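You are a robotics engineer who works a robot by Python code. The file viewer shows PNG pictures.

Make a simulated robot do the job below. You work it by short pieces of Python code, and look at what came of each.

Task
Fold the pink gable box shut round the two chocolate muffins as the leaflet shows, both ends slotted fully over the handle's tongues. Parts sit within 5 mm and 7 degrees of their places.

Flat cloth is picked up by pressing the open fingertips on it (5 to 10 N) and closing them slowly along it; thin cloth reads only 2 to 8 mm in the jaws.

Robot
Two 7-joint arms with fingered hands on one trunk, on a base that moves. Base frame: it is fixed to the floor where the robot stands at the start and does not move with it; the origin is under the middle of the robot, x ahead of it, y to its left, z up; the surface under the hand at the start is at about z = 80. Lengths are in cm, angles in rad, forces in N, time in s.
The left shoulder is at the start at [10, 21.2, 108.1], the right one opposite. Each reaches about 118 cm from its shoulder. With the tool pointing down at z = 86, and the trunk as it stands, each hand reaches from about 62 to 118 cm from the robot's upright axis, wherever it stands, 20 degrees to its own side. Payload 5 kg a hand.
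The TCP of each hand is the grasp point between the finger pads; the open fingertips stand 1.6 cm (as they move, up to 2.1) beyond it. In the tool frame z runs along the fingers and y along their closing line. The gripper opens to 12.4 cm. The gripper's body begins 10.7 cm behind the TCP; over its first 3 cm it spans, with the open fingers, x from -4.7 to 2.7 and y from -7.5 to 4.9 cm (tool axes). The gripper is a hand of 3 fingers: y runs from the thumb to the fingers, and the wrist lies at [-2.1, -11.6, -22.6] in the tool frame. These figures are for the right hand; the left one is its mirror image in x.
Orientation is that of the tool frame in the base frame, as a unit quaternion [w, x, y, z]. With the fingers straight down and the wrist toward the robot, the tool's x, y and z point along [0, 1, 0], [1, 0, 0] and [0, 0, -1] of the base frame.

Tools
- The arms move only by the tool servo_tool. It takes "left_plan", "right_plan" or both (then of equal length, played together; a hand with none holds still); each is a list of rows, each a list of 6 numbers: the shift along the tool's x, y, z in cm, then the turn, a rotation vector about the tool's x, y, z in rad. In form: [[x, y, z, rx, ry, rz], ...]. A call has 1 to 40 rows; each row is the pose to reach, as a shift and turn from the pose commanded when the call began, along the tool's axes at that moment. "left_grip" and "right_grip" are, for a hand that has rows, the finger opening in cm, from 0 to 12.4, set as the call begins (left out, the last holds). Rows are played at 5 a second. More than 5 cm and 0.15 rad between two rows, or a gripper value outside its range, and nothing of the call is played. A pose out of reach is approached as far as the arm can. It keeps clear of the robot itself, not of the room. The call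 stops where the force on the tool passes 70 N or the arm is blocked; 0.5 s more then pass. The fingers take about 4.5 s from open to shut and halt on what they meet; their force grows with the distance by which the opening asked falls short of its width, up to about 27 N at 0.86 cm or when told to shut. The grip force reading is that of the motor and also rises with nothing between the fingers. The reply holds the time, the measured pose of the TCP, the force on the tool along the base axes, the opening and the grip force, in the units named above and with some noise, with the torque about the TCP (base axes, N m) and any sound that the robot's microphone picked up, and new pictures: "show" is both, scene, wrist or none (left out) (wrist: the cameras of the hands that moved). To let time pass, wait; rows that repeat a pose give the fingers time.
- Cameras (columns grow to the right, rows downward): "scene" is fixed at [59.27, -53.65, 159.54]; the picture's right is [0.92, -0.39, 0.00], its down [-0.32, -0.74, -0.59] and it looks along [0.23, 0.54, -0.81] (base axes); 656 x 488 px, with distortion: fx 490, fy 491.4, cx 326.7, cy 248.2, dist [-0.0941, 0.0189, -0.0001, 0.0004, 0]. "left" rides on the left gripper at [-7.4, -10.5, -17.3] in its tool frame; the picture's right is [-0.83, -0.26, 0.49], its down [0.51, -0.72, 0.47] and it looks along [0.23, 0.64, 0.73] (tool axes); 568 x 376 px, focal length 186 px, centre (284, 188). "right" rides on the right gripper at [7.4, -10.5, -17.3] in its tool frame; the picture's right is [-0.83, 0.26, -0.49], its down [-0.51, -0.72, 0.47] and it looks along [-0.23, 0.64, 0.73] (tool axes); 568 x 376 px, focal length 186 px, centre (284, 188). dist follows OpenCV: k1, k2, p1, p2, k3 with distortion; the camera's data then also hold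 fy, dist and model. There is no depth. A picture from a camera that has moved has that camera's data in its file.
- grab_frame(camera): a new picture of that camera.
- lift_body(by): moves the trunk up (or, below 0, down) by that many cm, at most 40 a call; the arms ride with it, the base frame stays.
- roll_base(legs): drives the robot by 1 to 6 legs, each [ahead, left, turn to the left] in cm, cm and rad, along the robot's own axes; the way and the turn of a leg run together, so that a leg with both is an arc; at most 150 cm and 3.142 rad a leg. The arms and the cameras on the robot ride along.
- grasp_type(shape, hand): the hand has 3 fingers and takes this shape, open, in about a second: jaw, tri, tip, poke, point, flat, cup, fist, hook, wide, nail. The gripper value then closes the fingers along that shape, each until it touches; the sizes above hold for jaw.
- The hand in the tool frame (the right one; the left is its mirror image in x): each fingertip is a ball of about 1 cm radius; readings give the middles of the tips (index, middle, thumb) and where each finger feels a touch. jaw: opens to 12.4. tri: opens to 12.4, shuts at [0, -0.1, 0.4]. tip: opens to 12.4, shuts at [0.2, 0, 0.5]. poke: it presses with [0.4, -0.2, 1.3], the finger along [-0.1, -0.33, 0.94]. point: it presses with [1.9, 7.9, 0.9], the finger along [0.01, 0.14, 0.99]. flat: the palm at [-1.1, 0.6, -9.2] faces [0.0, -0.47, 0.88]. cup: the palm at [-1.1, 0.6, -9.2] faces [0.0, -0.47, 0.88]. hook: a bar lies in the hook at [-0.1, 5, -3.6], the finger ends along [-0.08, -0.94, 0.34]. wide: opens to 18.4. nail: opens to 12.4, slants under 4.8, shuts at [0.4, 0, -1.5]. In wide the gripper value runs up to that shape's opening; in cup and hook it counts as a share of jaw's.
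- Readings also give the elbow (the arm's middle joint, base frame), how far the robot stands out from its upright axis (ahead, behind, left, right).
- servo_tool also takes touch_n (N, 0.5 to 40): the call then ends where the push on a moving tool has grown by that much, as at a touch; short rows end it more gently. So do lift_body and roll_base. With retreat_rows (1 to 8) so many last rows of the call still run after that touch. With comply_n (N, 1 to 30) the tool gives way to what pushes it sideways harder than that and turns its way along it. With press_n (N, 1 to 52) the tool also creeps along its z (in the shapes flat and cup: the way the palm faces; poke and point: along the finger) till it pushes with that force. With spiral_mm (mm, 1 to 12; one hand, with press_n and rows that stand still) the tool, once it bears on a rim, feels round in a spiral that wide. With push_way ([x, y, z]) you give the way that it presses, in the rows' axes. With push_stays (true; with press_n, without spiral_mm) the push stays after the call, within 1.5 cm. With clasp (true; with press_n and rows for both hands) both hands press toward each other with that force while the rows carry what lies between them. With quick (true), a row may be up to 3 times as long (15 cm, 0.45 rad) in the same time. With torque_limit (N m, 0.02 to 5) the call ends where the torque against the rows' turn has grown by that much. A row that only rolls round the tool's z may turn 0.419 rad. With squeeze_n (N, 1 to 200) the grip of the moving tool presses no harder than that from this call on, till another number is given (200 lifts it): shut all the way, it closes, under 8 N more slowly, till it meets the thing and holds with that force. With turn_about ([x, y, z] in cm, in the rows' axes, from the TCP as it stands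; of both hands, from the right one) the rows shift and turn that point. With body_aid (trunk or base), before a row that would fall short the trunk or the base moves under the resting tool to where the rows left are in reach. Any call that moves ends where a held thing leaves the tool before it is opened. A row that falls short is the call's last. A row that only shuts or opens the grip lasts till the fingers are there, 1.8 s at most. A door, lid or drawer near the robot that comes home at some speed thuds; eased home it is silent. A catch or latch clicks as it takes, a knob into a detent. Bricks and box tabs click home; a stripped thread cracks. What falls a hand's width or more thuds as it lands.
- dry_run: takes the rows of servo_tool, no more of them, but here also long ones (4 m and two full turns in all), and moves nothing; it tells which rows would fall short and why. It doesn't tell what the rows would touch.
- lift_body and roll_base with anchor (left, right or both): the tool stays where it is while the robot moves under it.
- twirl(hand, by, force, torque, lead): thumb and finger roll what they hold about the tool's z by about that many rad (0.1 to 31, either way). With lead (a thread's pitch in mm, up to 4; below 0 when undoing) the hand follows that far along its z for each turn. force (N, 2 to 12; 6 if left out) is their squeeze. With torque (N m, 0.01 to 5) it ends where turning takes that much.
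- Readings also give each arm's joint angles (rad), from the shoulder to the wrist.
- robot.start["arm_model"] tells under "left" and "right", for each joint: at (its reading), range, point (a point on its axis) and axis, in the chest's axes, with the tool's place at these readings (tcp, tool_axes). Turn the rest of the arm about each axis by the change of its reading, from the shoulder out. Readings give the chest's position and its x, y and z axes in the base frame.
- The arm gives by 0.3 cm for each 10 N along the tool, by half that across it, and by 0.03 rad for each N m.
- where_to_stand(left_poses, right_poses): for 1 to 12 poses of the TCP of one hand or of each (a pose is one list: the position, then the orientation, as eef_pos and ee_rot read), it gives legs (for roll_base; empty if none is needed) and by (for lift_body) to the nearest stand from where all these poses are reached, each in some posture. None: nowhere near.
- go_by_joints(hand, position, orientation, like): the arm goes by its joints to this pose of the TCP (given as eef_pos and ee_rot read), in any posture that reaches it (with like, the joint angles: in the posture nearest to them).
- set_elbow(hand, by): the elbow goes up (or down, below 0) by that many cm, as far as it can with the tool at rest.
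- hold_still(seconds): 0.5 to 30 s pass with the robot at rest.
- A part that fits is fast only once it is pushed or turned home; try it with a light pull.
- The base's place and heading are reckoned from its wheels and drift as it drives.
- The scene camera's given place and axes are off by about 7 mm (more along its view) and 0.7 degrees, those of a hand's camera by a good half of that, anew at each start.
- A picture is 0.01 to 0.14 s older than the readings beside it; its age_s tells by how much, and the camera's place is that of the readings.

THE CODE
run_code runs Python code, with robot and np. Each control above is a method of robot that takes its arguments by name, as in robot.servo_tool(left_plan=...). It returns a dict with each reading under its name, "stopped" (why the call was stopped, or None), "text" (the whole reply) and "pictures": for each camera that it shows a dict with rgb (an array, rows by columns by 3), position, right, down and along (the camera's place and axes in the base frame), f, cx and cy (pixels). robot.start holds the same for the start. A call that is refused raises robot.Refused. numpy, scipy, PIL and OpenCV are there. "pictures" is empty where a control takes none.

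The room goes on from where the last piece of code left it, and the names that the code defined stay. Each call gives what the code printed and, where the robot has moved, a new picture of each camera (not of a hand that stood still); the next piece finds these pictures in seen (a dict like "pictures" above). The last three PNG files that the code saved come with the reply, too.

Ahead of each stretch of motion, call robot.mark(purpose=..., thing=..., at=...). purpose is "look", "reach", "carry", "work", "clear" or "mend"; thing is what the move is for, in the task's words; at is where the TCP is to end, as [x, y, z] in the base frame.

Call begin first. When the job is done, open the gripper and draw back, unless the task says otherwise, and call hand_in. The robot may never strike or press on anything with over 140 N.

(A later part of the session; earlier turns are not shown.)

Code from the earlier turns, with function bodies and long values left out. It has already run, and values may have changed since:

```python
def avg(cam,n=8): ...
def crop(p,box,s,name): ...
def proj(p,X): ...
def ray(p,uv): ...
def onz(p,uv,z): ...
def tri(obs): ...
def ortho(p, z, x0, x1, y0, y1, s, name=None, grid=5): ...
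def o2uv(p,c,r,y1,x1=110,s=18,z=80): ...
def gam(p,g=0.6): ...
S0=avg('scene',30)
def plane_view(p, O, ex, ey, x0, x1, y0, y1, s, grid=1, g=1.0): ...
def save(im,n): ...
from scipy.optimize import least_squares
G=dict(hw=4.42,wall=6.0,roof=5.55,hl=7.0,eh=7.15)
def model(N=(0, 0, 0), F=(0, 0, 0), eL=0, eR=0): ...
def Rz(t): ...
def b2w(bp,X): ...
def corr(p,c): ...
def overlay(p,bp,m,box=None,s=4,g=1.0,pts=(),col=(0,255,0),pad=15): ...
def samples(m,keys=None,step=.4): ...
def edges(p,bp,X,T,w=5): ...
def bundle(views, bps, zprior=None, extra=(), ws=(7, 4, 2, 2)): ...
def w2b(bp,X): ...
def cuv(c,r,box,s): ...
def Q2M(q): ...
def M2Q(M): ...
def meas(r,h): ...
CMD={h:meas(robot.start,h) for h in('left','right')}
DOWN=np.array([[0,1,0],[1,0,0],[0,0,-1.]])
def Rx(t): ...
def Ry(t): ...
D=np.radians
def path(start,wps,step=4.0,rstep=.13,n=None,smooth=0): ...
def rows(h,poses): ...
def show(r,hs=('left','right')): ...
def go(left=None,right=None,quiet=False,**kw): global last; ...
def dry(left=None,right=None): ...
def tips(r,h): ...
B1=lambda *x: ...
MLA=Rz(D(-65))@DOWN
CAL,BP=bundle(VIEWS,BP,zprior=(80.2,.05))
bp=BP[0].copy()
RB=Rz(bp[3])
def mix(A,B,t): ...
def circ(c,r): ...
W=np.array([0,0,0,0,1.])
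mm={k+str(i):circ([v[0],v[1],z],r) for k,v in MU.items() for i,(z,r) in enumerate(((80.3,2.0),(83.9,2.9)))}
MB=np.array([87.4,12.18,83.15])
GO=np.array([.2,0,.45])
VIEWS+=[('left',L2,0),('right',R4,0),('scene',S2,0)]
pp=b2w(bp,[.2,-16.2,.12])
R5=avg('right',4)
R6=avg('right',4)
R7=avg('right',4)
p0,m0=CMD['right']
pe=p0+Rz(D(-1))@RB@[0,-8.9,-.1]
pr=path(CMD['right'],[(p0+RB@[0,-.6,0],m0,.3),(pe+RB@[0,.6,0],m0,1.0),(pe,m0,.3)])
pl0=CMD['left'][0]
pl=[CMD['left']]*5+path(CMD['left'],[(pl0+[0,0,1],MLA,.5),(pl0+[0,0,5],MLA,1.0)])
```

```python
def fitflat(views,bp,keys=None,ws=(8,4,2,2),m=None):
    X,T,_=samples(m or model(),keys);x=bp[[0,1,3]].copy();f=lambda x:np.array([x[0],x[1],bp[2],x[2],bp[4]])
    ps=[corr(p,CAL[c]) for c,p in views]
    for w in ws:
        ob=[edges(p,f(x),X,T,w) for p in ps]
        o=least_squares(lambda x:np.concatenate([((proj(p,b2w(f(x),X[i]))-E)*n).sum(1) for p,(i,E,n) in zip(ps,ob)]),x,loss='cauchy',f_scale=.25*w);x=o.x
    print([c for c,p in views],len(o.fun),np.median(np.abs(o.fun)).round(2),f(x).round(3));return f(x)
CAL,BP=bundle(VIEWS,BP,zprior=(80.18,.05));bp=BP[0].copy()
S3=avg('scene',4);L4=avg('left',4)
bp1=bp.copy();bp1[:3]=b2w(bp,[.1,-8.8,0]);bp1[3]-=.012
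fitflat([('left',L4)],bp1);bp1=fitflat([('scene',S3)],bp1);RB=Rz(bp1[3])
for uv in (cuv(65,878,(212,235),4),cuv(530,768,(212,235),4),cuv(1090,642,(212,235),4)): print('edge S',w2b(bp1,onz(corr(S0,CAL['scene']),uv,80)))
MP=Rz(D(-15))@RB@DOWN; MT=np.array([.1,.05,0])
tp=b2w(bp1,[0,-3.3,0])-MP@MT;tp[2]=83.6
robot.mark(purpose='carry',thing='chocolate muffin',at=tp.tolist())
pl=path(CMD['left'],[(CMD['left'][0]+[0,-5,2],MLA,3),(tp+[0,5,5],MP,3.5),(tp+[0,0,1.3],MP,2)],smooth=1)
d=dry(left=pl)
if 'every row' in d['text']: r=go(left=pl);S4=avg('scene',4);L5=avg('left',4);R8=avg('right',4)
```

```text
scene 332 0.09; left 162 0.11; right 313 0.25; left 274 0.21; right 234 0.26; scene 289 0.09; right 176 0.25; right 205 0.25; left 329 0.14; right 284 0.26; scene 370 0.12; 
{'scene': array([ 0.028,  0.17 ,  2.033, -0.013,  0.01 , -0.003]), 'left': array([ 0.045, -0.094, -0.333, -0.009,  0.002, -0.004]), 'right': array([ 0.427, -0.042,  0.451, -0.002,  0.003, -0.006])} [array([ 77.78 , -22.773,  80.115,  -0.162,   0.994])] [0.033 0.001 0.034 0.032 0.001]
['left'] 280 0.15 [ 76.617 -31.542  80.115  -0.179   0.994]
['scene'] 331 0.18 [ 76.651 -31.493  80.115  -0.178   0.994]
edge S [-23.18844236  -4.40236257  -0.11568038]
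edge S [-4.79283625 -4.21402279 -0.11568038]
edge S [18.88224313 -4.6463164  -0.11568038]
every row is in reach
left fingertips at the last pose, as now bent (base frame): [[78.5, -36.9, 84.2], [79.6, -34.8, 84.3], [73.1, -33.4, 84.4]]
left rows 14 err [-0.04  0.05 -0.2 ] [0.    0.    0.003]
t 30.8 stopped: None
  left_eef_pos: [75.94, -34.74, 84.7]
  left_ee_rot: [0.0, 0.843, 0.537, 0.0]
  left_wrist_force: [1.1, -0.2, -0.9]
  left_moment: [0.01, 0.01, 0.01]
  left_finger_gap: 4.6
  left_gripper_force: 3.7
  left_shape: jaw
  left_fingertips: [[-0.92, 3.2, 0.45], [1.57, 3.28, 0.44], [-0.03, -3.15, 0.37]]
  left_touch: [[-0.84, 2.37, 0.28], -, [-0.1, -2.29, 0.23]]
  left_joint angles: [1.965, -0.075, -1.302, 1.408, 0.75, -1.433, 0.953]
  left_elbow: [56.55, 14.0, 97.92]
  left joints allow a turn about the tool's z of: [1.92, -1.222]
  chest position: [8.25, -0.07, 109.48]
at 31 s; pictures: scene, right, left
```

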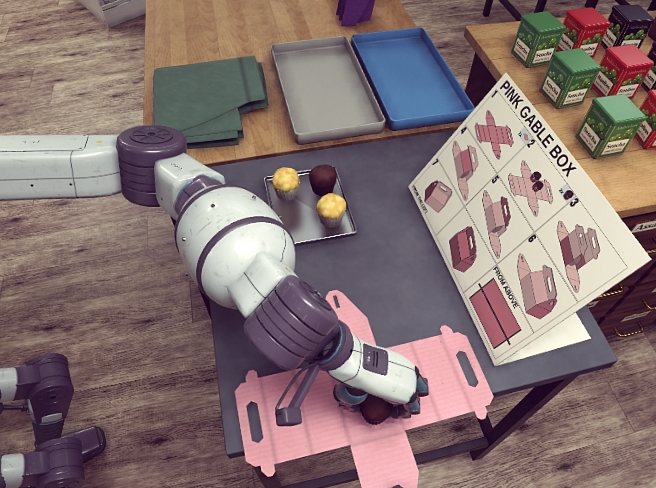

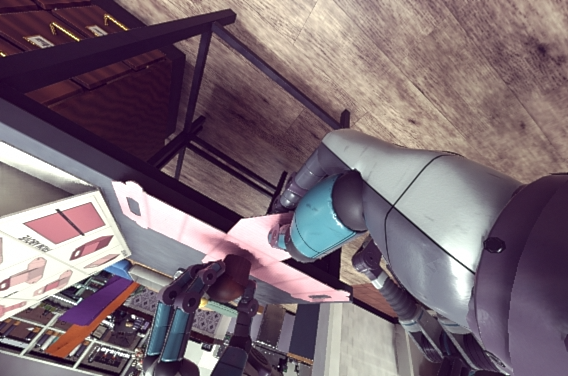

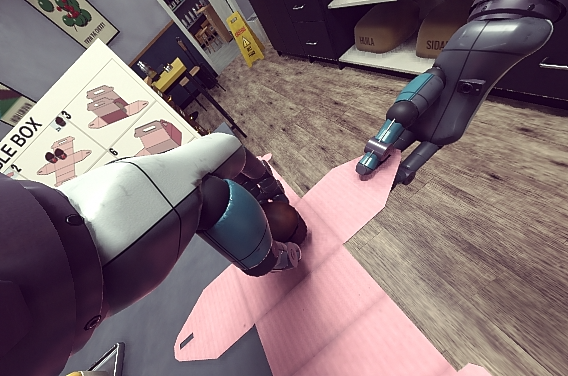

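```python
def muf(a,b,h=0,n=''): return {n+'m0':circ([a,b,h],2.1),n+'m1':circ([a,b,h+3.7],2.95)}
def around(p,X,half): u=proj(p,X).astype(int);h,w=p['rgb'].shape[:2];x0=int(np.clip(u[0]-half,0,w-2*half));y0=int(np.clip(u[1]-half,0,h-2*half));return (x0,y0,x0+2*half,y0+2*half)
def look(m,X,bpx,half=(50,70,50),pts=(),g=.6,cams=('scene','left','right'),size=900):
    global PIC
    PIC={c:avg(c,4) for c in cams}
    for c,n,hf in zip(cams,'abc',half):
        p=corr(PIC[c],CAL[c]);bx=around(p,b2w(bpx,X),hf);s=max(2,size//(2*hf));print(c,bx,s);save(overlay(p,bpx,m,bx,s,g,pts),n+'.png')
fitflat([('left',L5)],bp1);fitflat([('scene',S4)],bp1)
look({**model(),**muf(0,-3.3,1.2)},[0,-3.3,2],bp1)
```

```text
['left'] 174 0.29 [ 76.201 -31.531  80.115  -0.153   0.994]
['scene'] 274 0.18 [ 76.313 -31.427  80.115  -0.156   0.994]
scene (322, 360, 422, 460) 9
left (219, 161, 359, 301) 6
right (187, 214, 287, 314) 9
at 31 s; pictures: a.png, b.png, c.png
```

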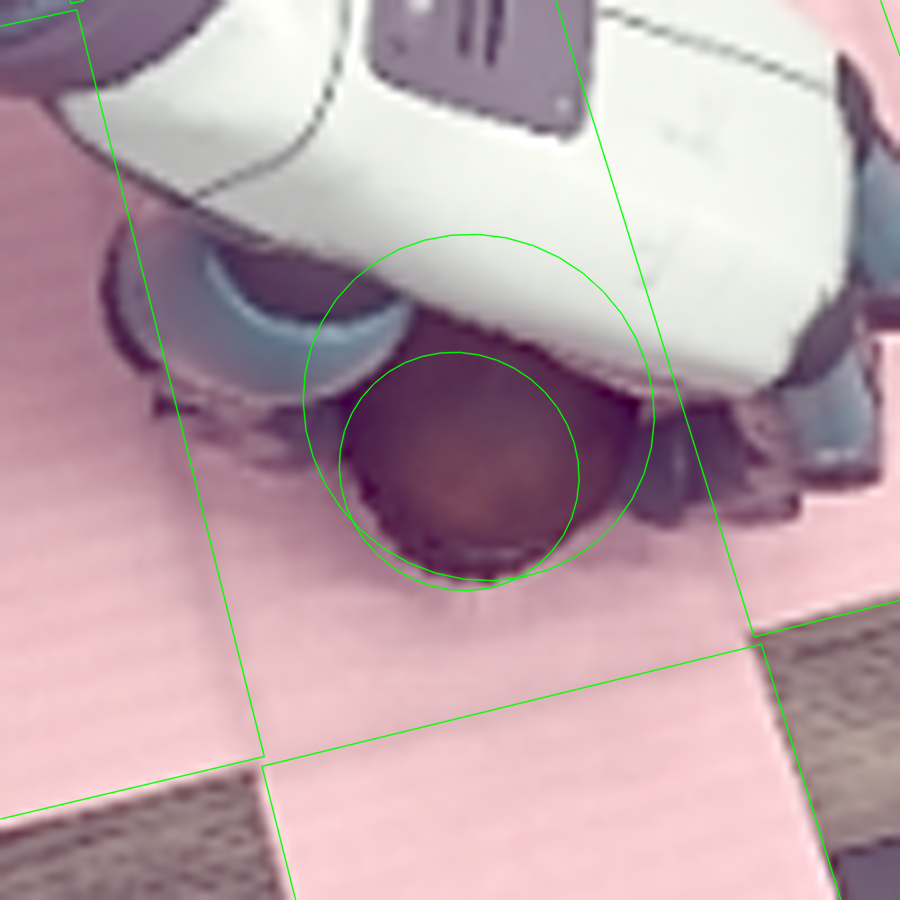

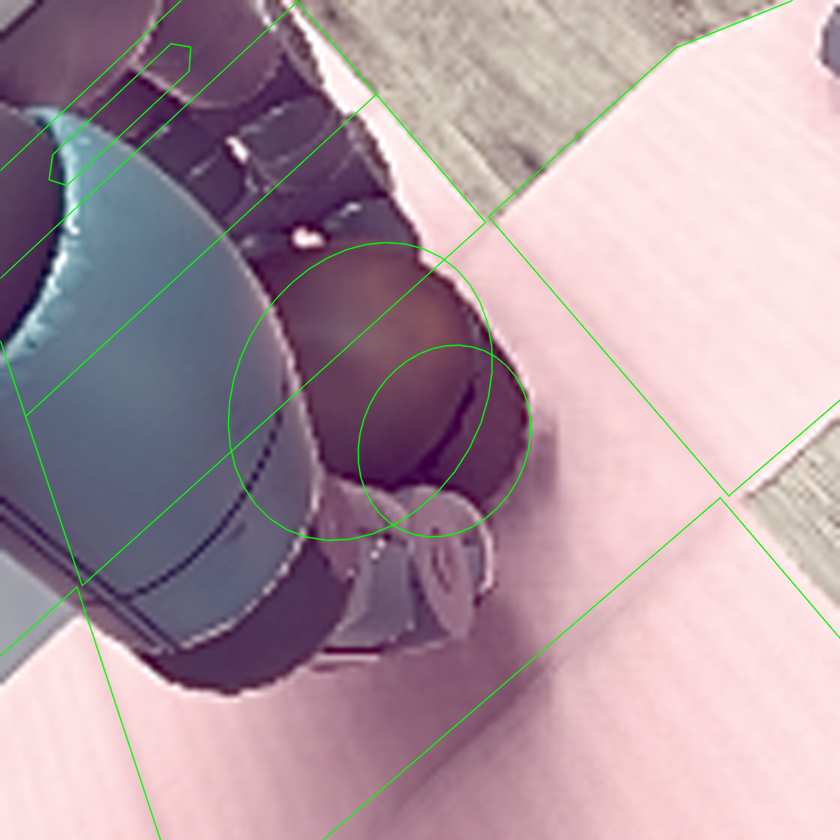

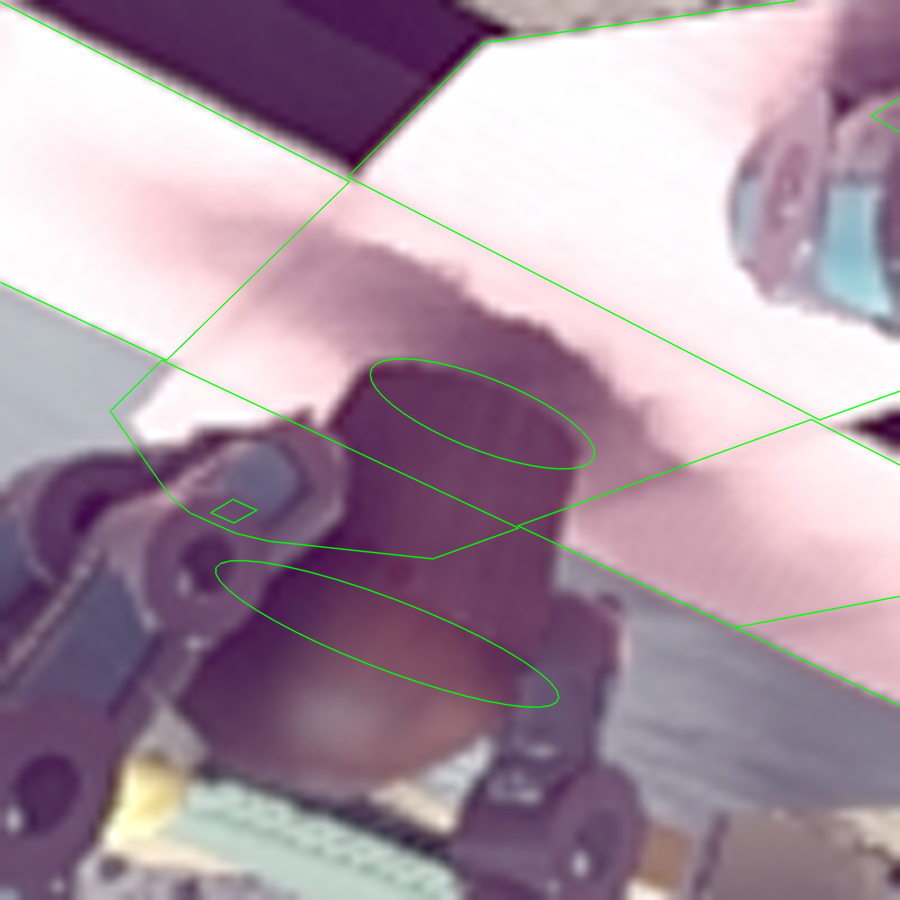

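```python
HOR=RB@Rx(D(90))@DOWN
park=b2w(bp1,[-13.5,-14,-2.2])
robot.mark(purpose='clear',thing='pink gable box',at=park.tolist())
p0,m0=CMD['right']
pr=[CMD['right']]*5+path(CMD['right'],[(p0+RB@[0,-2,0],m0,1),(p0+RB@[-1,-8,0],m0,2.5),(b2w(bp1,[-10,-23,-1]),mix(m0,HOR,.35)),(park,HOR)],smooth=1)
r=go(right=pr,right_grip=3)
S4=avg('scene',4);L5=avg('left',4)
fitflat([('left',L5)],bp1);fitflat([('scene',S4)],bp1);bp1=fitflat([('scene',S4),('left',L5)],bp1);RB=Rz(bp1[3])
```

```text
right rows 22 err [-0.05 -0.12  0.1 ] [-0.005  0.003  0.   ]
t 37.5 stopped: None
  right_eef_pos: [60.94, -42.94, 78.03]
  right_ee_rot: [-0.453, 0.544, 0.454, 0.54]
  right_wrist_force: [-0.2, -0.4, 0.5]
  right_moment: [0.01, -0.01, -0.05]
  right_finger_gap: 2.98
  right_gripper_force: 0.1
  right_shape: jaw
  right_fingertips: [[0.91, 2.44, 0.54], [-1.57, 2.38, 0.41], [0.07, -2.6, 0.37]]
  right_joint angles: [0.471, 0.482, 0.555, 1.773, -1.189, 1.157, -2.834]
  right_elbow: [6.08, -45.4, 66.58]
  right joints allow a turn about the tool's z of: [3.142, -0.175]
  chest position: [8.51, -0.12, 109.33]
['left'] 186 0.18 [ 76.1   -31.559  80.115  -0.154   0.994]
['scene'] 272 0.2 [ 76.287 -31.447  80.115  -0.155   0.994]
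['scene', 'left'] 459 0.39 [ 76.253 -31.469  80.115  -0.155   0.994]
at 37 s; pictures: scene, right
```

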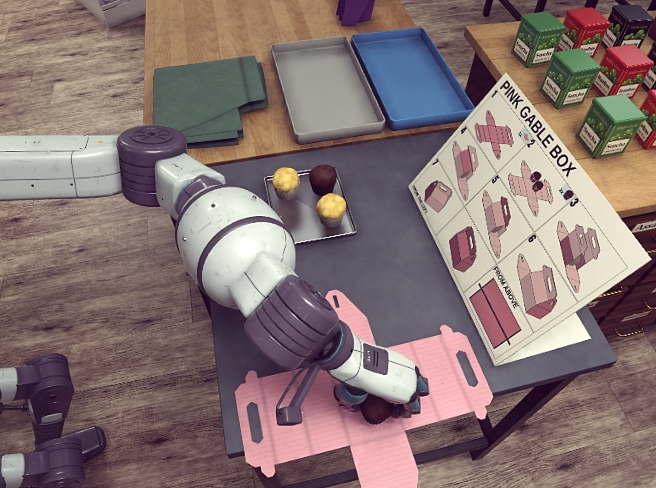

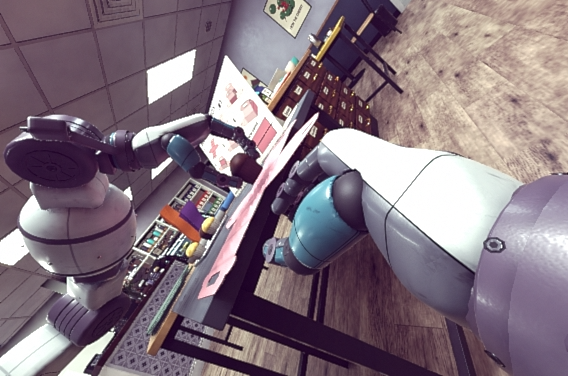

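```python
p0,m0=CMD['left'];tp=p0+[-.5,-.05,0];tp[2]=83.55
robot.mark(purpose='carry',thing='chocolate muffin',at=tp.tolist())
r=go(left=path(CMD['left'],[(tp+[0,0,.6],m0,.45),(tp,m0,.2)]),touch_n=2.5)
robot.mark(purpose='clear',thing='chocolate muffin',at=(tp+[0,0,6]).tolist())
r=go(left=[CMD['left']],left_grip=7.6)
look({**model(),**muf(0,-3.3,0)},[0,-3.3,2],bp1)
```

```text
left rows 6 err [ 0.08 -0.02 -0.13] [ 0.001 -0.002  0.005]
t 39.1 stopped: None
  left_eef_pos: [75.56, -34.86, 83.42]
  left_ee_rot: [0.0, 0.843, 0.538, 0.001]
  left_wrist_force: [-0.2, 0.7, -0.7]
  left_moment: [0.01, 0.02, -0.02]
  left_finger_gap: 4.6
  left_gripper_force: 3.7
  left_shape: jaw
  left_fingertips: [[-0.92, 3.2, 0.45], [1.57, 3.28, 0.44], [-0.03, -3.15, 0.37]]
  left_touch: [[-0.77, 2.43, 0.27], -, [-0.07, -2.34, 0.22]]
  left_joint angles: [2.091, -0.049, -1.48, 1.419, 0.883, -1.316, 1.07]
  left_elbow: [57.11, 15.1, 102.72]
  left joints allow a turn about the tool's z of: [2.094, -1.222]
  chest position: [8.5, -0.14, 109.33]
left rows 1 err [-0.08  0.04 -0.23] [0. 0. 0.]
t 40.7 stopped: None
  left_eef_pos: [75.4, -34.8, 83.32]
  left_ee_rot: [0.0, 0.844, 0.536, 0.0]
  left_wrist_force: [0.2, -0.2, -0.2]
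  left_mean force: [0.11, 0.07, -0.19]
  left_moment: [-0.01, 0.02, 0.01]
  left_finger_gap: 7.3
  left_gripper_force: 0.0
  left_shape: jaw
  left_fingertips: [[-0.92, 4.63, 0.56], [1.53, 4.75, 0.36], [0.01, -4.8, 0.38]]
  left_joint angles: [2.091, -0.047, -1.478, 1.422, 0.883, -1.318, 1.072]
  left_elbow: [57.53, 15.39, 102.9]
  left joints allow a turn about the tool's z of: [2.094, -1.222]
  chest position: [8.49, -0.13, 109.32]
scene (321, 360, 421, 460) 9
left (212, 158, 352, 298) 6
right (204, 125, 304, 225) 9
at 41 s; pictures: scene, left, a.png, b.png, c.png
```

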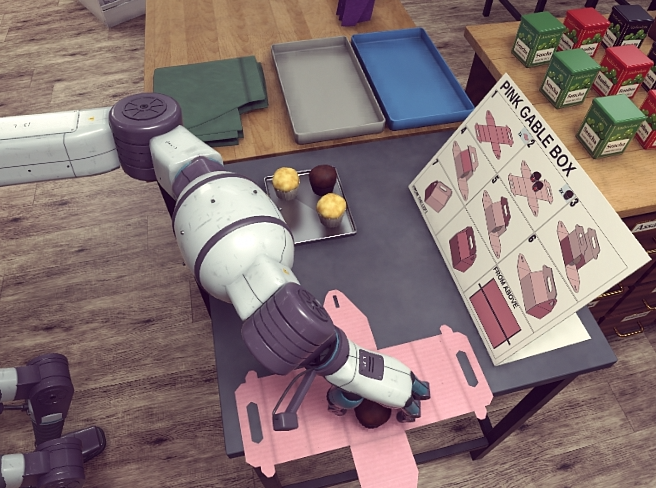

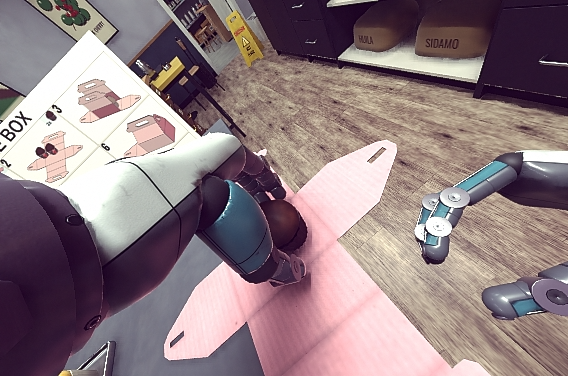

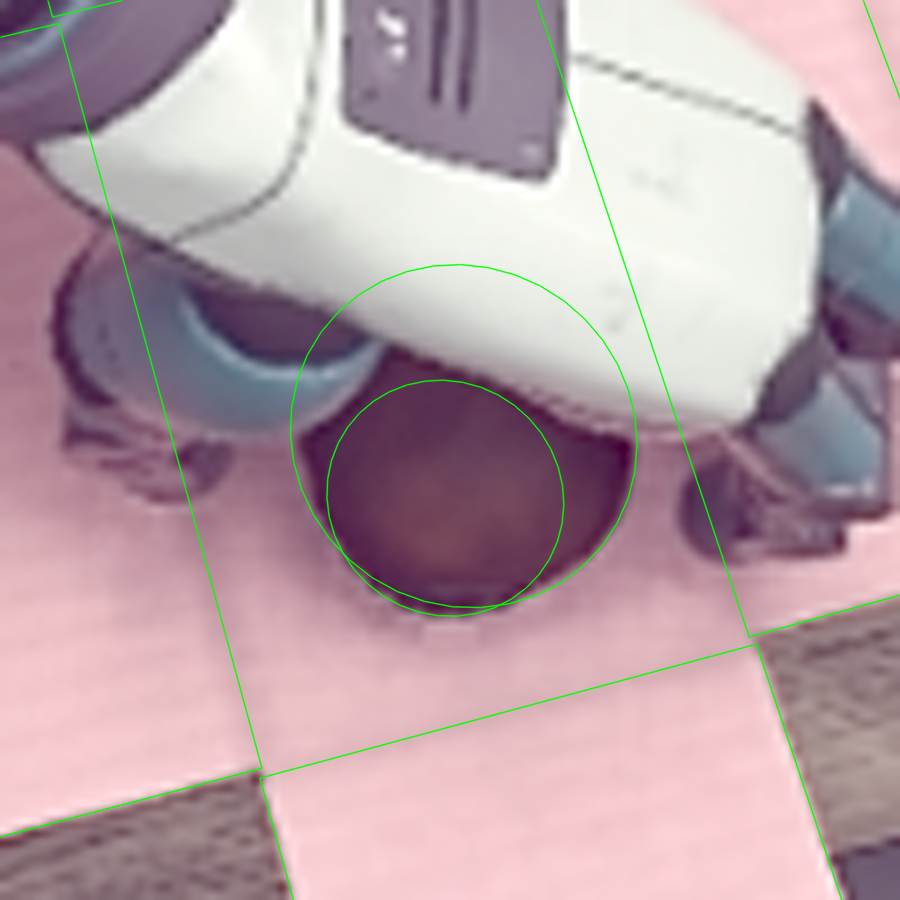

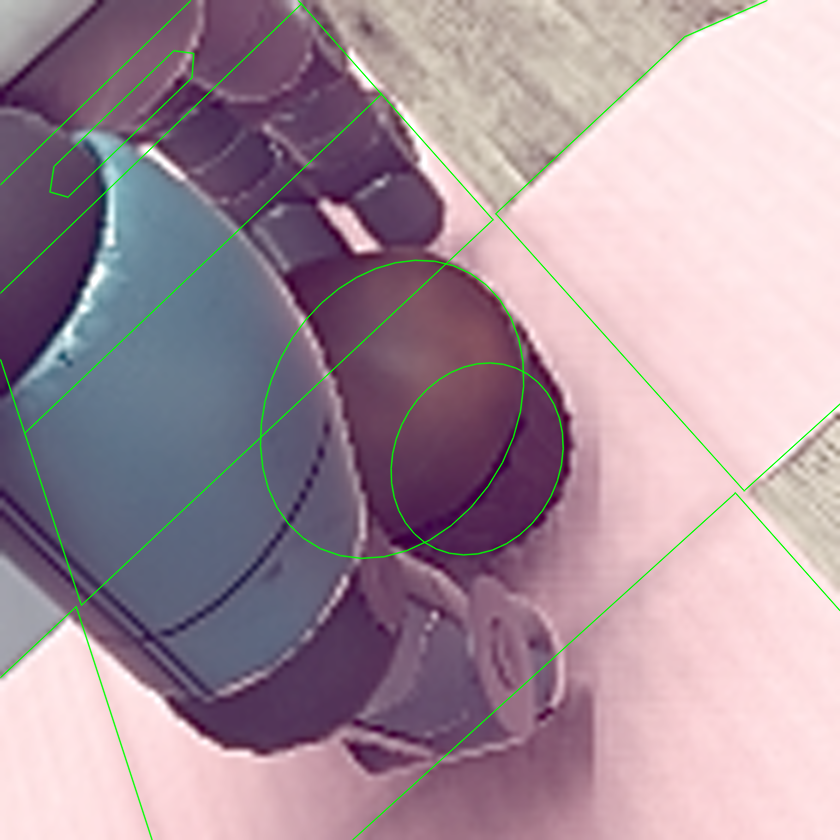

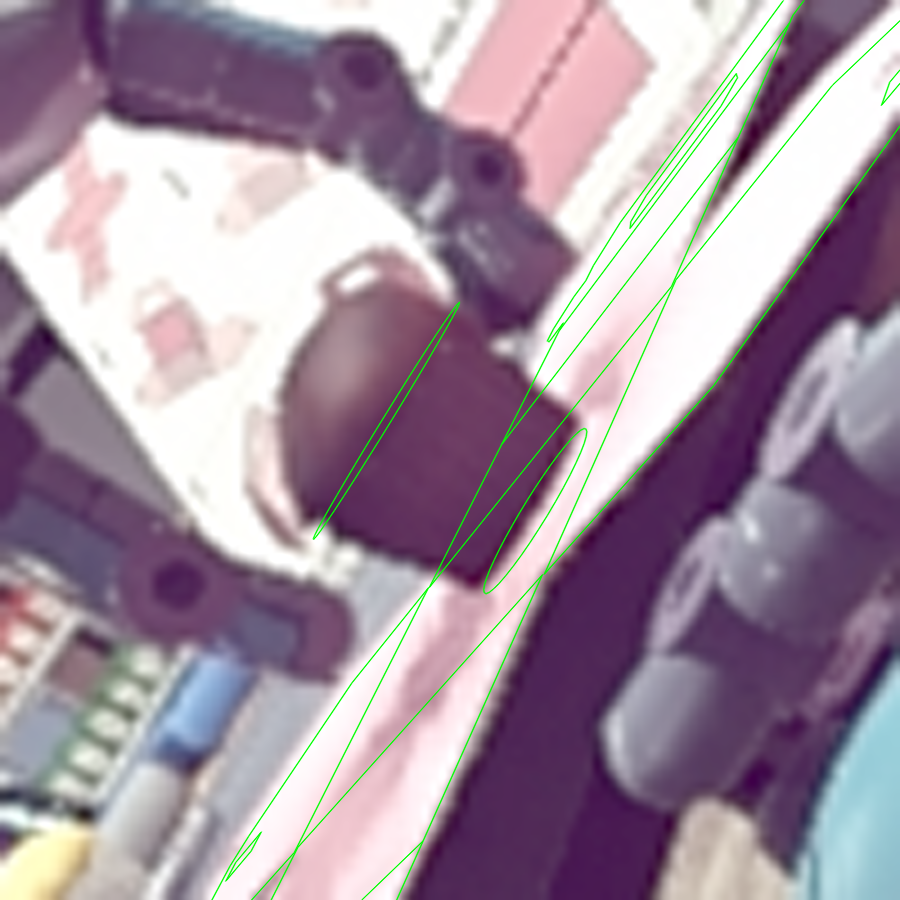

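```python
MLB=Rz(D(-55))@DOWN;gb=MB-MLB@GO+[.05,.03,0]
robot.mark(purpose='reach',thing='chocolate muffin',at=gb.tolist())
p0,m0=CMD['left']
pl=path(CMD['left'],[(p0+[0,0,5.5],m0,2),(p0+[1,6,8],m0,3),(gb+[-1,-5,8],MLB,4),(gb+[0,0,5.5],MLB,2)],smooth=1)
r=go(left=pl,right=[CMD['right']],right_grip=0.6)
S5=avg('scene',4);L6=avg('left',4)
save(overlay(corr(L6,CAL['left']),W,{k:v for k,v in mm.items() if k[0]!='A'},g=.6),'a.png')
save(overlay(corr(S5,CAL['scene']),bp1,{**model(),**muf(0,-3.3,0)},g=.8),'b.png')
```

```text
left rows 18 err [-0.07  0.14 -0.09] [ 0.001  0.003 -0.002]
right rows 18 err [-0.06 -0.11  0.1 ] [-0.001  0.006  0.001]
t 44.7 stopped: None
  left_eef_pos: [87.22, 12.24, 89.01]
  left_ee_rot: [-0.001, 0.954, 0.3, -0.001]
  left_wrist_force: [-0.5, 0.6, -0.3]
  left_moment: [-0.02, 0.04, 0.01]
  left_finger_gap: 7.32
  left_gripper_force: 0.1
  left_shape: jaw
  left_fingertips: [[-0.92, 4.63, 0.56], [1.53, 4.75, 0.36], [0.01, -4.8, 0.38]]
  left_joint angles: [2.049, 0.71, -1.253, 1.492, 1.573, -1.147, -0.229]
  left_elbow: [48.31, 49.82, 103.08]
  right_eef_pos: [60.93, -42.93, 78.03]
  right_ee_rot: [-0.455, 0.544, 0.453, 0.54]
  right_wrist_force: [0.5, -0.4, -0.1]
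  right_moment: [-0.04, 0.02, -0.03]
  right_finger_gap: 0.6
  right_gripper_force: 0.0
  right_shape: jaw
  right_fingertips: [[0.81, 1.16, 0.47], [-1.57, 1.34, 0.48], [0.03, -1.23, 0.37]]
  right_joint angles: [0.471, 0.483, 0.555, 1.773, -1.187, 1.159, -2.831]
  right_elbow: [6.46, -45.27, 66.68]
  left joints allow a turn about the tool's z of: [2.443, -3.491]
  right joints allow a turn about the tool's z of: [3.142, -0.175]
  chest position: [8.51, -0.09, 109.3]
box (264, 151, 398, 308) 7
box (219, 274, 507, 488) 3
at 45 s; pictures: scene, right, left, a.png, b.png
```

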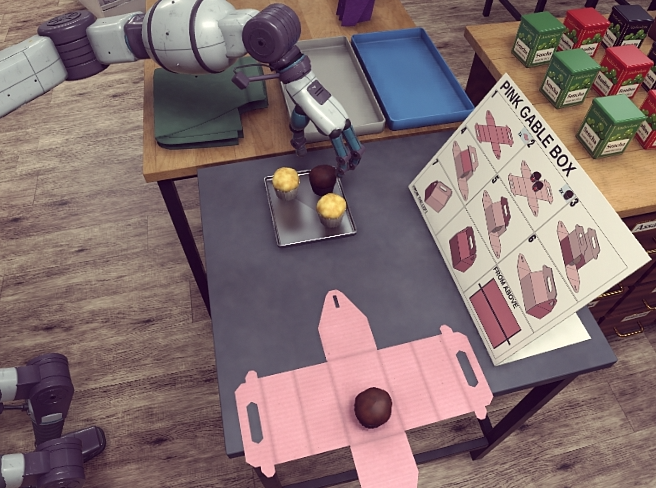

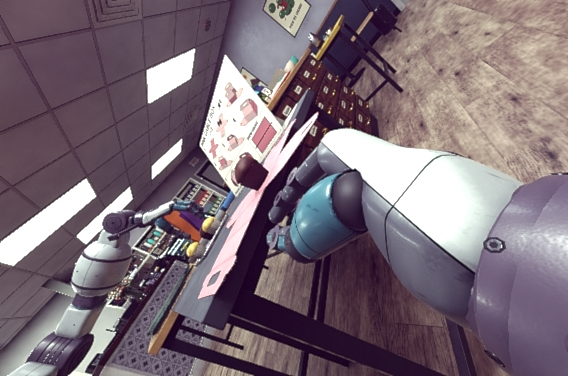

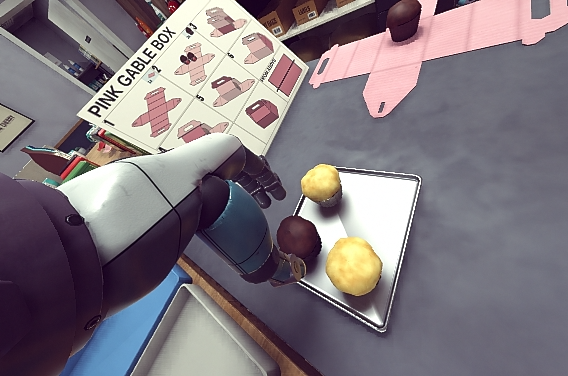

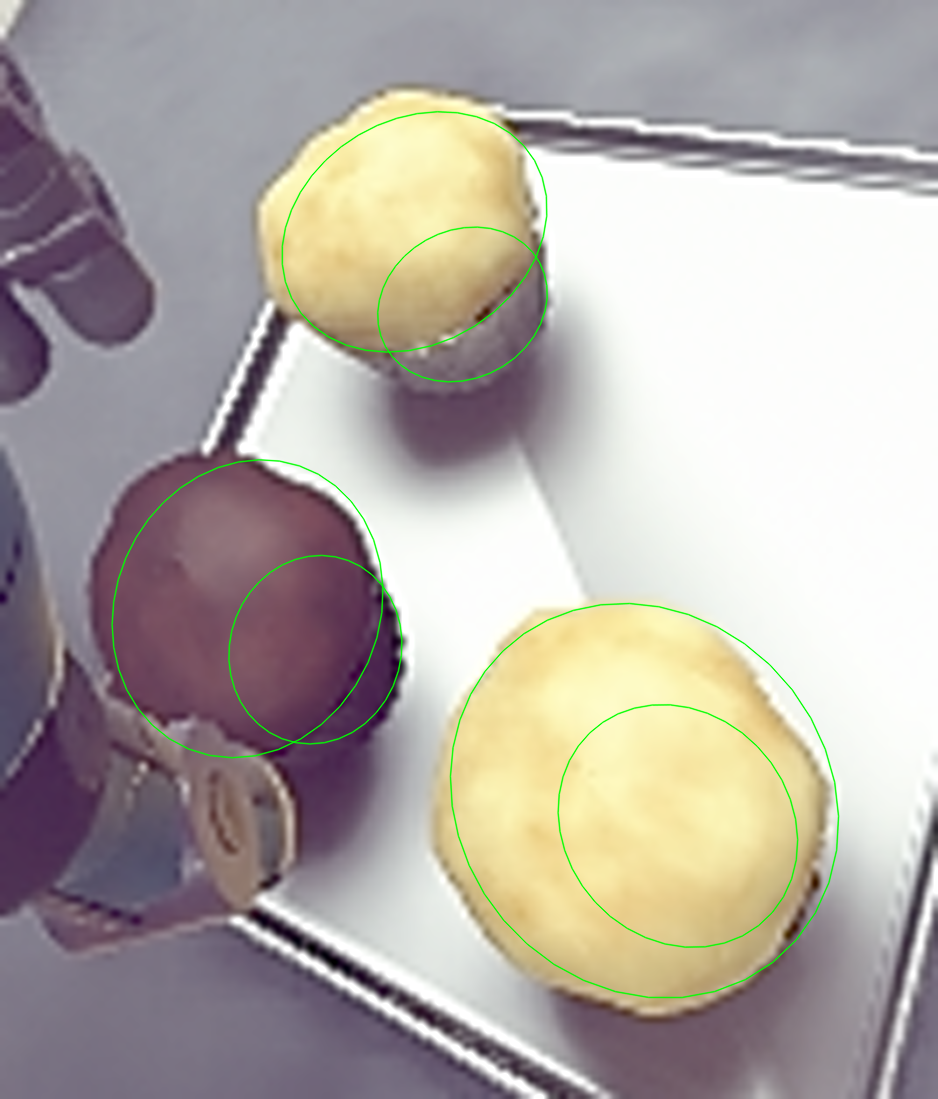

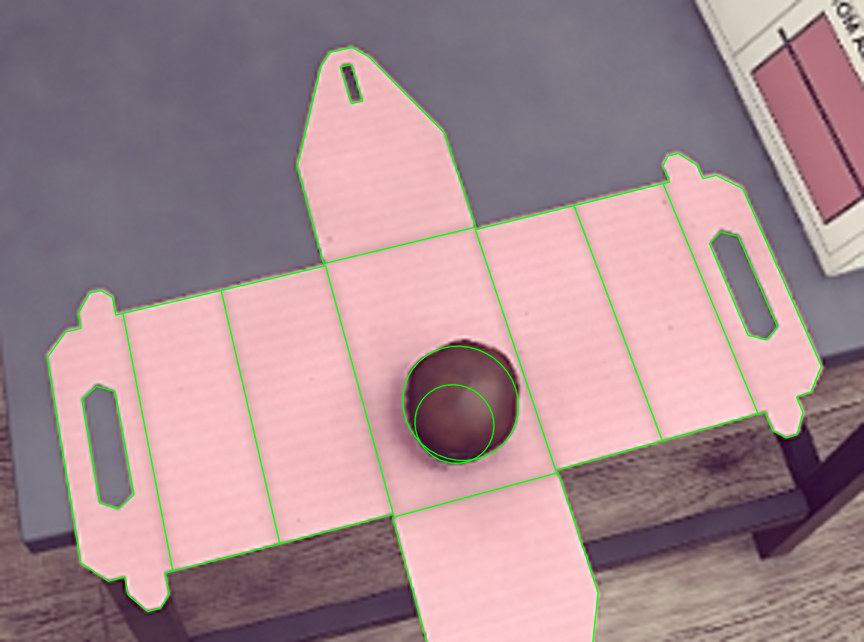

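```python
gb=gb+[-.05,-.1,0]
r=go(left=path(CMD['left'],[(gb+[0,0,1],MLB,1.5),(gb,MLB,.5)]),quiet=True)
r=go(left=[CMD['left']],left_grip=3.8,squeeze_n=4.5)
if 4.2<r['left_finger_gap']<5.6 and r['left_gripper_force']>2:
    MT=np.array([.25,.2,0]);MP=Rz(D(-12))@RB@DOWN
    tp=b2w(bp1,[0,3.3,0])-MP@MT;tp[2]=83.55
    robot.mark(purpose='carry',thing='chocolate muffin',at=tp.tolist())
    pl=path(CMD['left'],[(gb+[0,0,1],MLB,.7),(gb+[0,0,8],MLB,2),(gb+[-1,-5,9.5],MLB,3),(tp+[1,6,6],MP,3.5),(tp+[0,0,1.3],MP,1.8)],smooth=1)
    r=go(left=pl)
    look({**model(),**muf(0,3.3,1.3)},[0,3.3,2],bp1)
    fitflat([('left',PIC['left'])],bp1);fitflat([('scene',PIC['scene'])],bp1)
```

```text
left rows 6 err [-0.22  0.04 -0.15] [0.005 0.004 0.   ]
left rows 1 err [-0.21  0.03 -0.18] [0.005 0.004 0.   ]
t 47.7 stopped: None
  left_eef_pos: [87.03, 12.03, 83.42]
  left_ee_rot: [-0.003, 0.954, 0.301, -0.001]
  left_wrist_force: [-0.2, -0.3, -0.4]
  left_mean force: [0.04, -0.14, 0.08]
  left_moment: [0.02, 0.03, -0.02]
  left_finger_gap: 4.66
  left_gripper_force: 4.3
  left_shape: jaw
  left_fingertips: [[-0.87, 3.17, 0.56], [1.46, 3.47, 0.45], [0.05, -3.37, 0.39]]
  left_touch: [[-0.68, 2.59, 0.44], [1.38, 2.61, 0.35], [0.16, -2.61, 0.17]]
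  left_joint angles: [1.988, 0.712, -1.279, 1.496, 1.539, -1.079, -0.239]
  left_elbow: [47.77, 49.94, 100.54]
  left joints allow a turn about the tool's z of: [2.443, -3.316]
  chest position: [8.5, -0.13, 109.3]
left rows 20 err [-0.28 -0.03 -0.16] [ 0.001  0.003 -0.001]
t 52.2 stopped: None
  left_eef_pos: [76.2, -28.42, 84.69]
  left_ee_rot: [-0.001, 0.824, 0.567, -0.001]
  left_wrist_force: [-0.1, -0.3, -1.5]
  left_moment: [-0.04, 0.02, -0.02]
  left_finger_gap: 4.46
  left_gripper_force: 4.5
  left_shape: jaw
  left_fingertips: [[-0.77, 2.95, 0.53], [1.51, 3.16, 0.51], [-0.02, -3.2, 0.24]]
  left_touch: [[-0.63, 2.21, 0.23], [1.38, 2.38, 0.27], [0.12, -2.4, 0.17]]
  left_joint angles: [2.122, 0.073, -1.491, 1.539, 0.908, -1.353, 1.138]
  left_elbow: [58.02, 21.02, 104.36]
  left joints allow a turn about the tool's z of: [2.443, -1.745]
  chest position: [8.5, -0.12, 109.3]
scene (309, 321, 409, 421) 9
left (216, 160, 356, 300) 6
right (192, 142, 292, 242) 9
['left'] 213 0.35 [ 76.087 -31.65   80.115  -0.154   0.994]
['scene'] 244 0.18 [ 76.287 -31.453  80.115  -0.155   0.994]
at 52 s; pictures: scene, left, a.png, b.png, c.png
```

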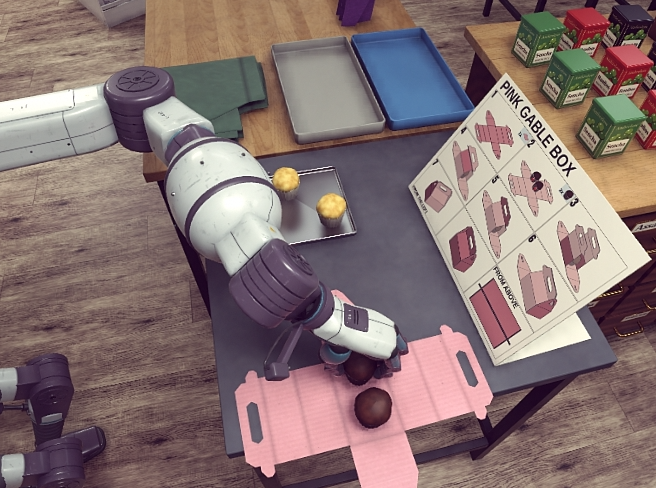

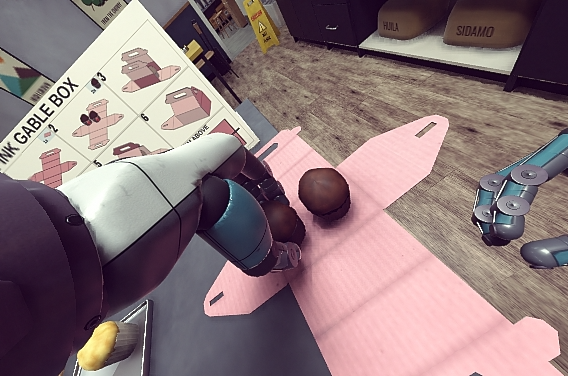

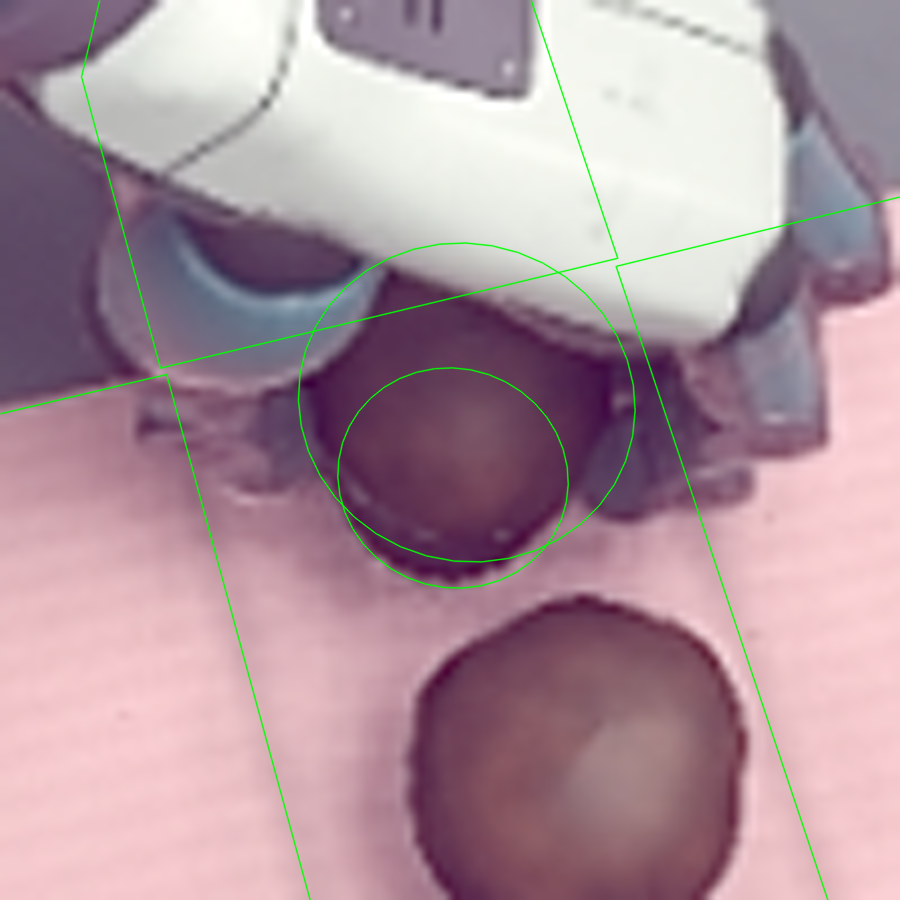

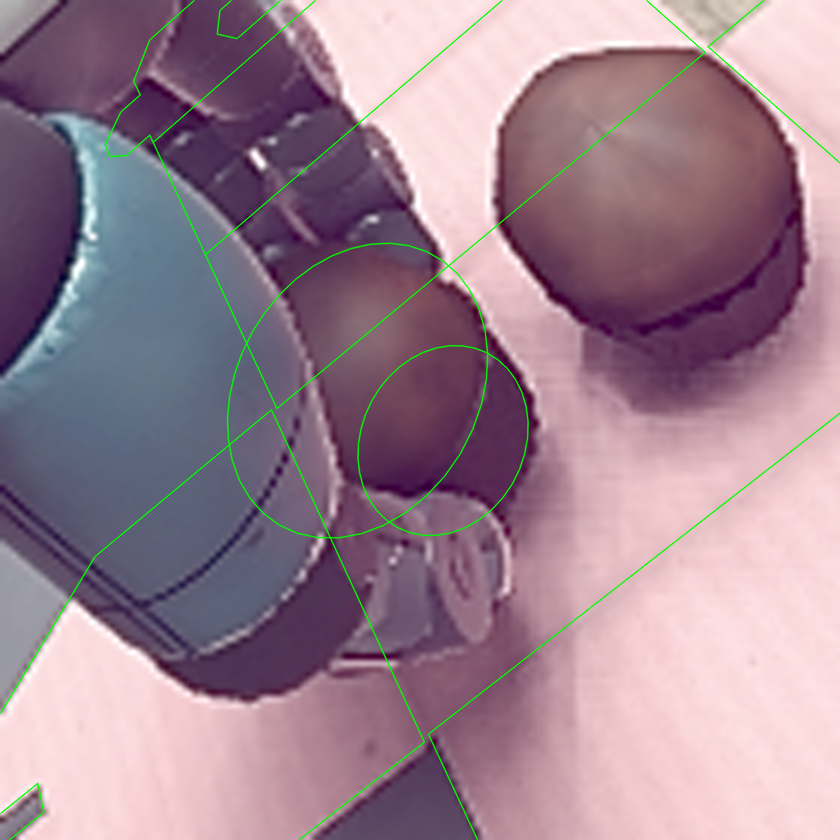

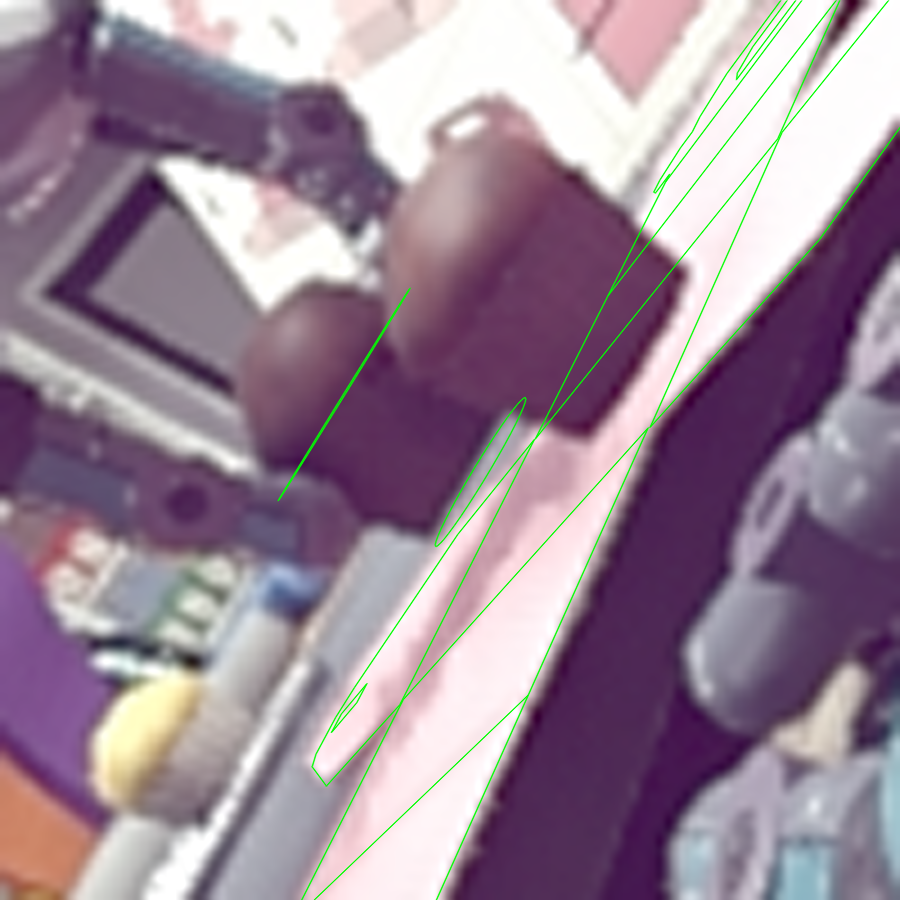

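```python
p0,m0=CMD['left'];tp=p0+[0,-.08,0];tp[2]=83.4
r=go(left=path(CMD['left'],[(tp+[0,0,.6],m0,.45),(tp,m0,.2)]),touch_n=2.5,quiet=True);print(r['stopped'])
robot.mark(purpose='clear',thing='chocolate muffin',at=b2w(bp1,[0,10,4]).tolist())
r=go(left=[CMD['left']],left_grip=7.6,quiet=True)
TL=np.array([[-.85,3.0,.5],[1.53,3.1,.47],[0,-3.15,.35]])
MH=RB@Rz(D(-8))@Ry(D(-5.5))@Rx(D(-20))@DOWN;print(TL@(RB.T@MH).T)
ph=b2w(bp1,[0,11.3,2.9])
robot.mark(purpose='reach',thing='pink gable box',at=(ph-[0,0,1.2]).tolist())
p0,m0=CMD['left']
TR=np.array(last['right_fingertips'])
def HR(yaw,roll): return RB@Rz(D(yaw))@Rx(D(90))@DOWN@Rz(D(roll))
def push_pose(bpx,sg,phi,M,rr=9.3,b=-5.9,gap=0):
    t=D(phi);d=np.array([sg*np.cos(t),0,np.sin(t)]);n=np.array([-sg*np.sin(t),0,np.cos(t)])
    T=TR@(Rz(bpx[3]).T@M).T
    p=np.array([sg*G['hw'],b-T[:,1].max(),0])+rr*d-n*((T@n).max()+1.05+gap)
    return b2w(bpx,p),M
MN=HR(-15,20)
pn=push_pose(bp1,-1,0,MN,gap=.8)
r=go(left=path(CMD['left'],[(p0+m0@[4,0,-1],m0,1.5),(ph+[0,0,1.5],MH,1.5)]),right=path(CMD['right'],[(pn[0]+RB@[0,-4.5,0],MN,1.5),(pn[0],MN,1.2)]),quiet=True)
r=go(left=path(CMD['left'],[(ph,MH,.25),(ph-[0,0,1.6],MH,.15)]),left_grip=4.0,touch_n=4)
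print(w2b(bp1,tips(r,'left')),w2b(bp1,tips(r,'right')))
look({**model(),**muf(0,3.3),**muf(0,-3.3,0,'r')},[-3,0,2],bp1,half=(110,140,110))
```

```text
left rows 5 err [-0.15  0.04 -0.14] [ 0.001  0.003 -0.001]
None
left rows 1 err [-0.14  0.05 -0.16] [ 0.001  0.003 -0.001]
[[ 2.83916595 -1.37829783  0.10923274]
 [ 3.32500536  0.82223083 -0.6633821 ]
 [-3.09042741  0.31344777 -0.62929238]]
left rows 7 err [-0.13  0.13 -0.05] [ 0.004 -0.     0.001]
right rows 7 err [-0.01 -0.02  0.02] [0.001 0.003 0.006]
left rows 17 err [-0.19  0.16  0.89] [0.005 0.001 0.001]
t 60.5 stopped: stopped in row 14 (left hand): the force on the tool changed by as much as was asked; the commanded pose now lies on the row's line, as far along as the tool got
  left_eef_pos: [77.79, -20.22, 82.29]
  left_ee_rot: [0.139, 0.795, 0.58, -0.11]
  left_wrist_force: [0.6, 0.1, 0.0]
  left_moment: [-0.01, 0.0, -0.03]
  left_finger_gap: 4.12
  left_gripper_force: 0.0
  left_shape: jaw
  left_fingertips: [[-0.85, 2.98, 0.5], [1.5, 3.01, 0.53], [-0.01, -3.08, 0.26]]
  left_touch: [-, -, [0.81, -3.27, 1.54]]
  left_joint angles: [1.936, 0.361, -1.381, 1.744, 0.806, -1.077, 1.253]
  left_elbow: [54.46, 34.64, 96.54]
  left joints allow a turn about the tool's z of: [3.665, -2.094]
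  chest position: [8.48, -0.13, 109.34]
  stopped in row 14 (left hand): the force on the tool changed by as much as was asked; the commanded pose now lies on the row's line, as far along as the tool got
[[ 2.62330914 10.04162197  2.28526179]
 [ 3.03726603 12.22126777  1.46465345]
 [-3.2630132  11.75275869  1.6576121 ]] [[-12.27112937  -6.62468488  -1.96760775]
 [-13.13509539  -6.38935805  -4.28699636]
 [-14.74292824  -6.08267519  -1.8745627 ]]
scene (236, 268, 456, 488) 4
left (240, 61, 520, 341) 3
right (118, 80, 338, 300) 4
at 60 s; pictures: scene, right, left, a.png, b.png, c.png
```

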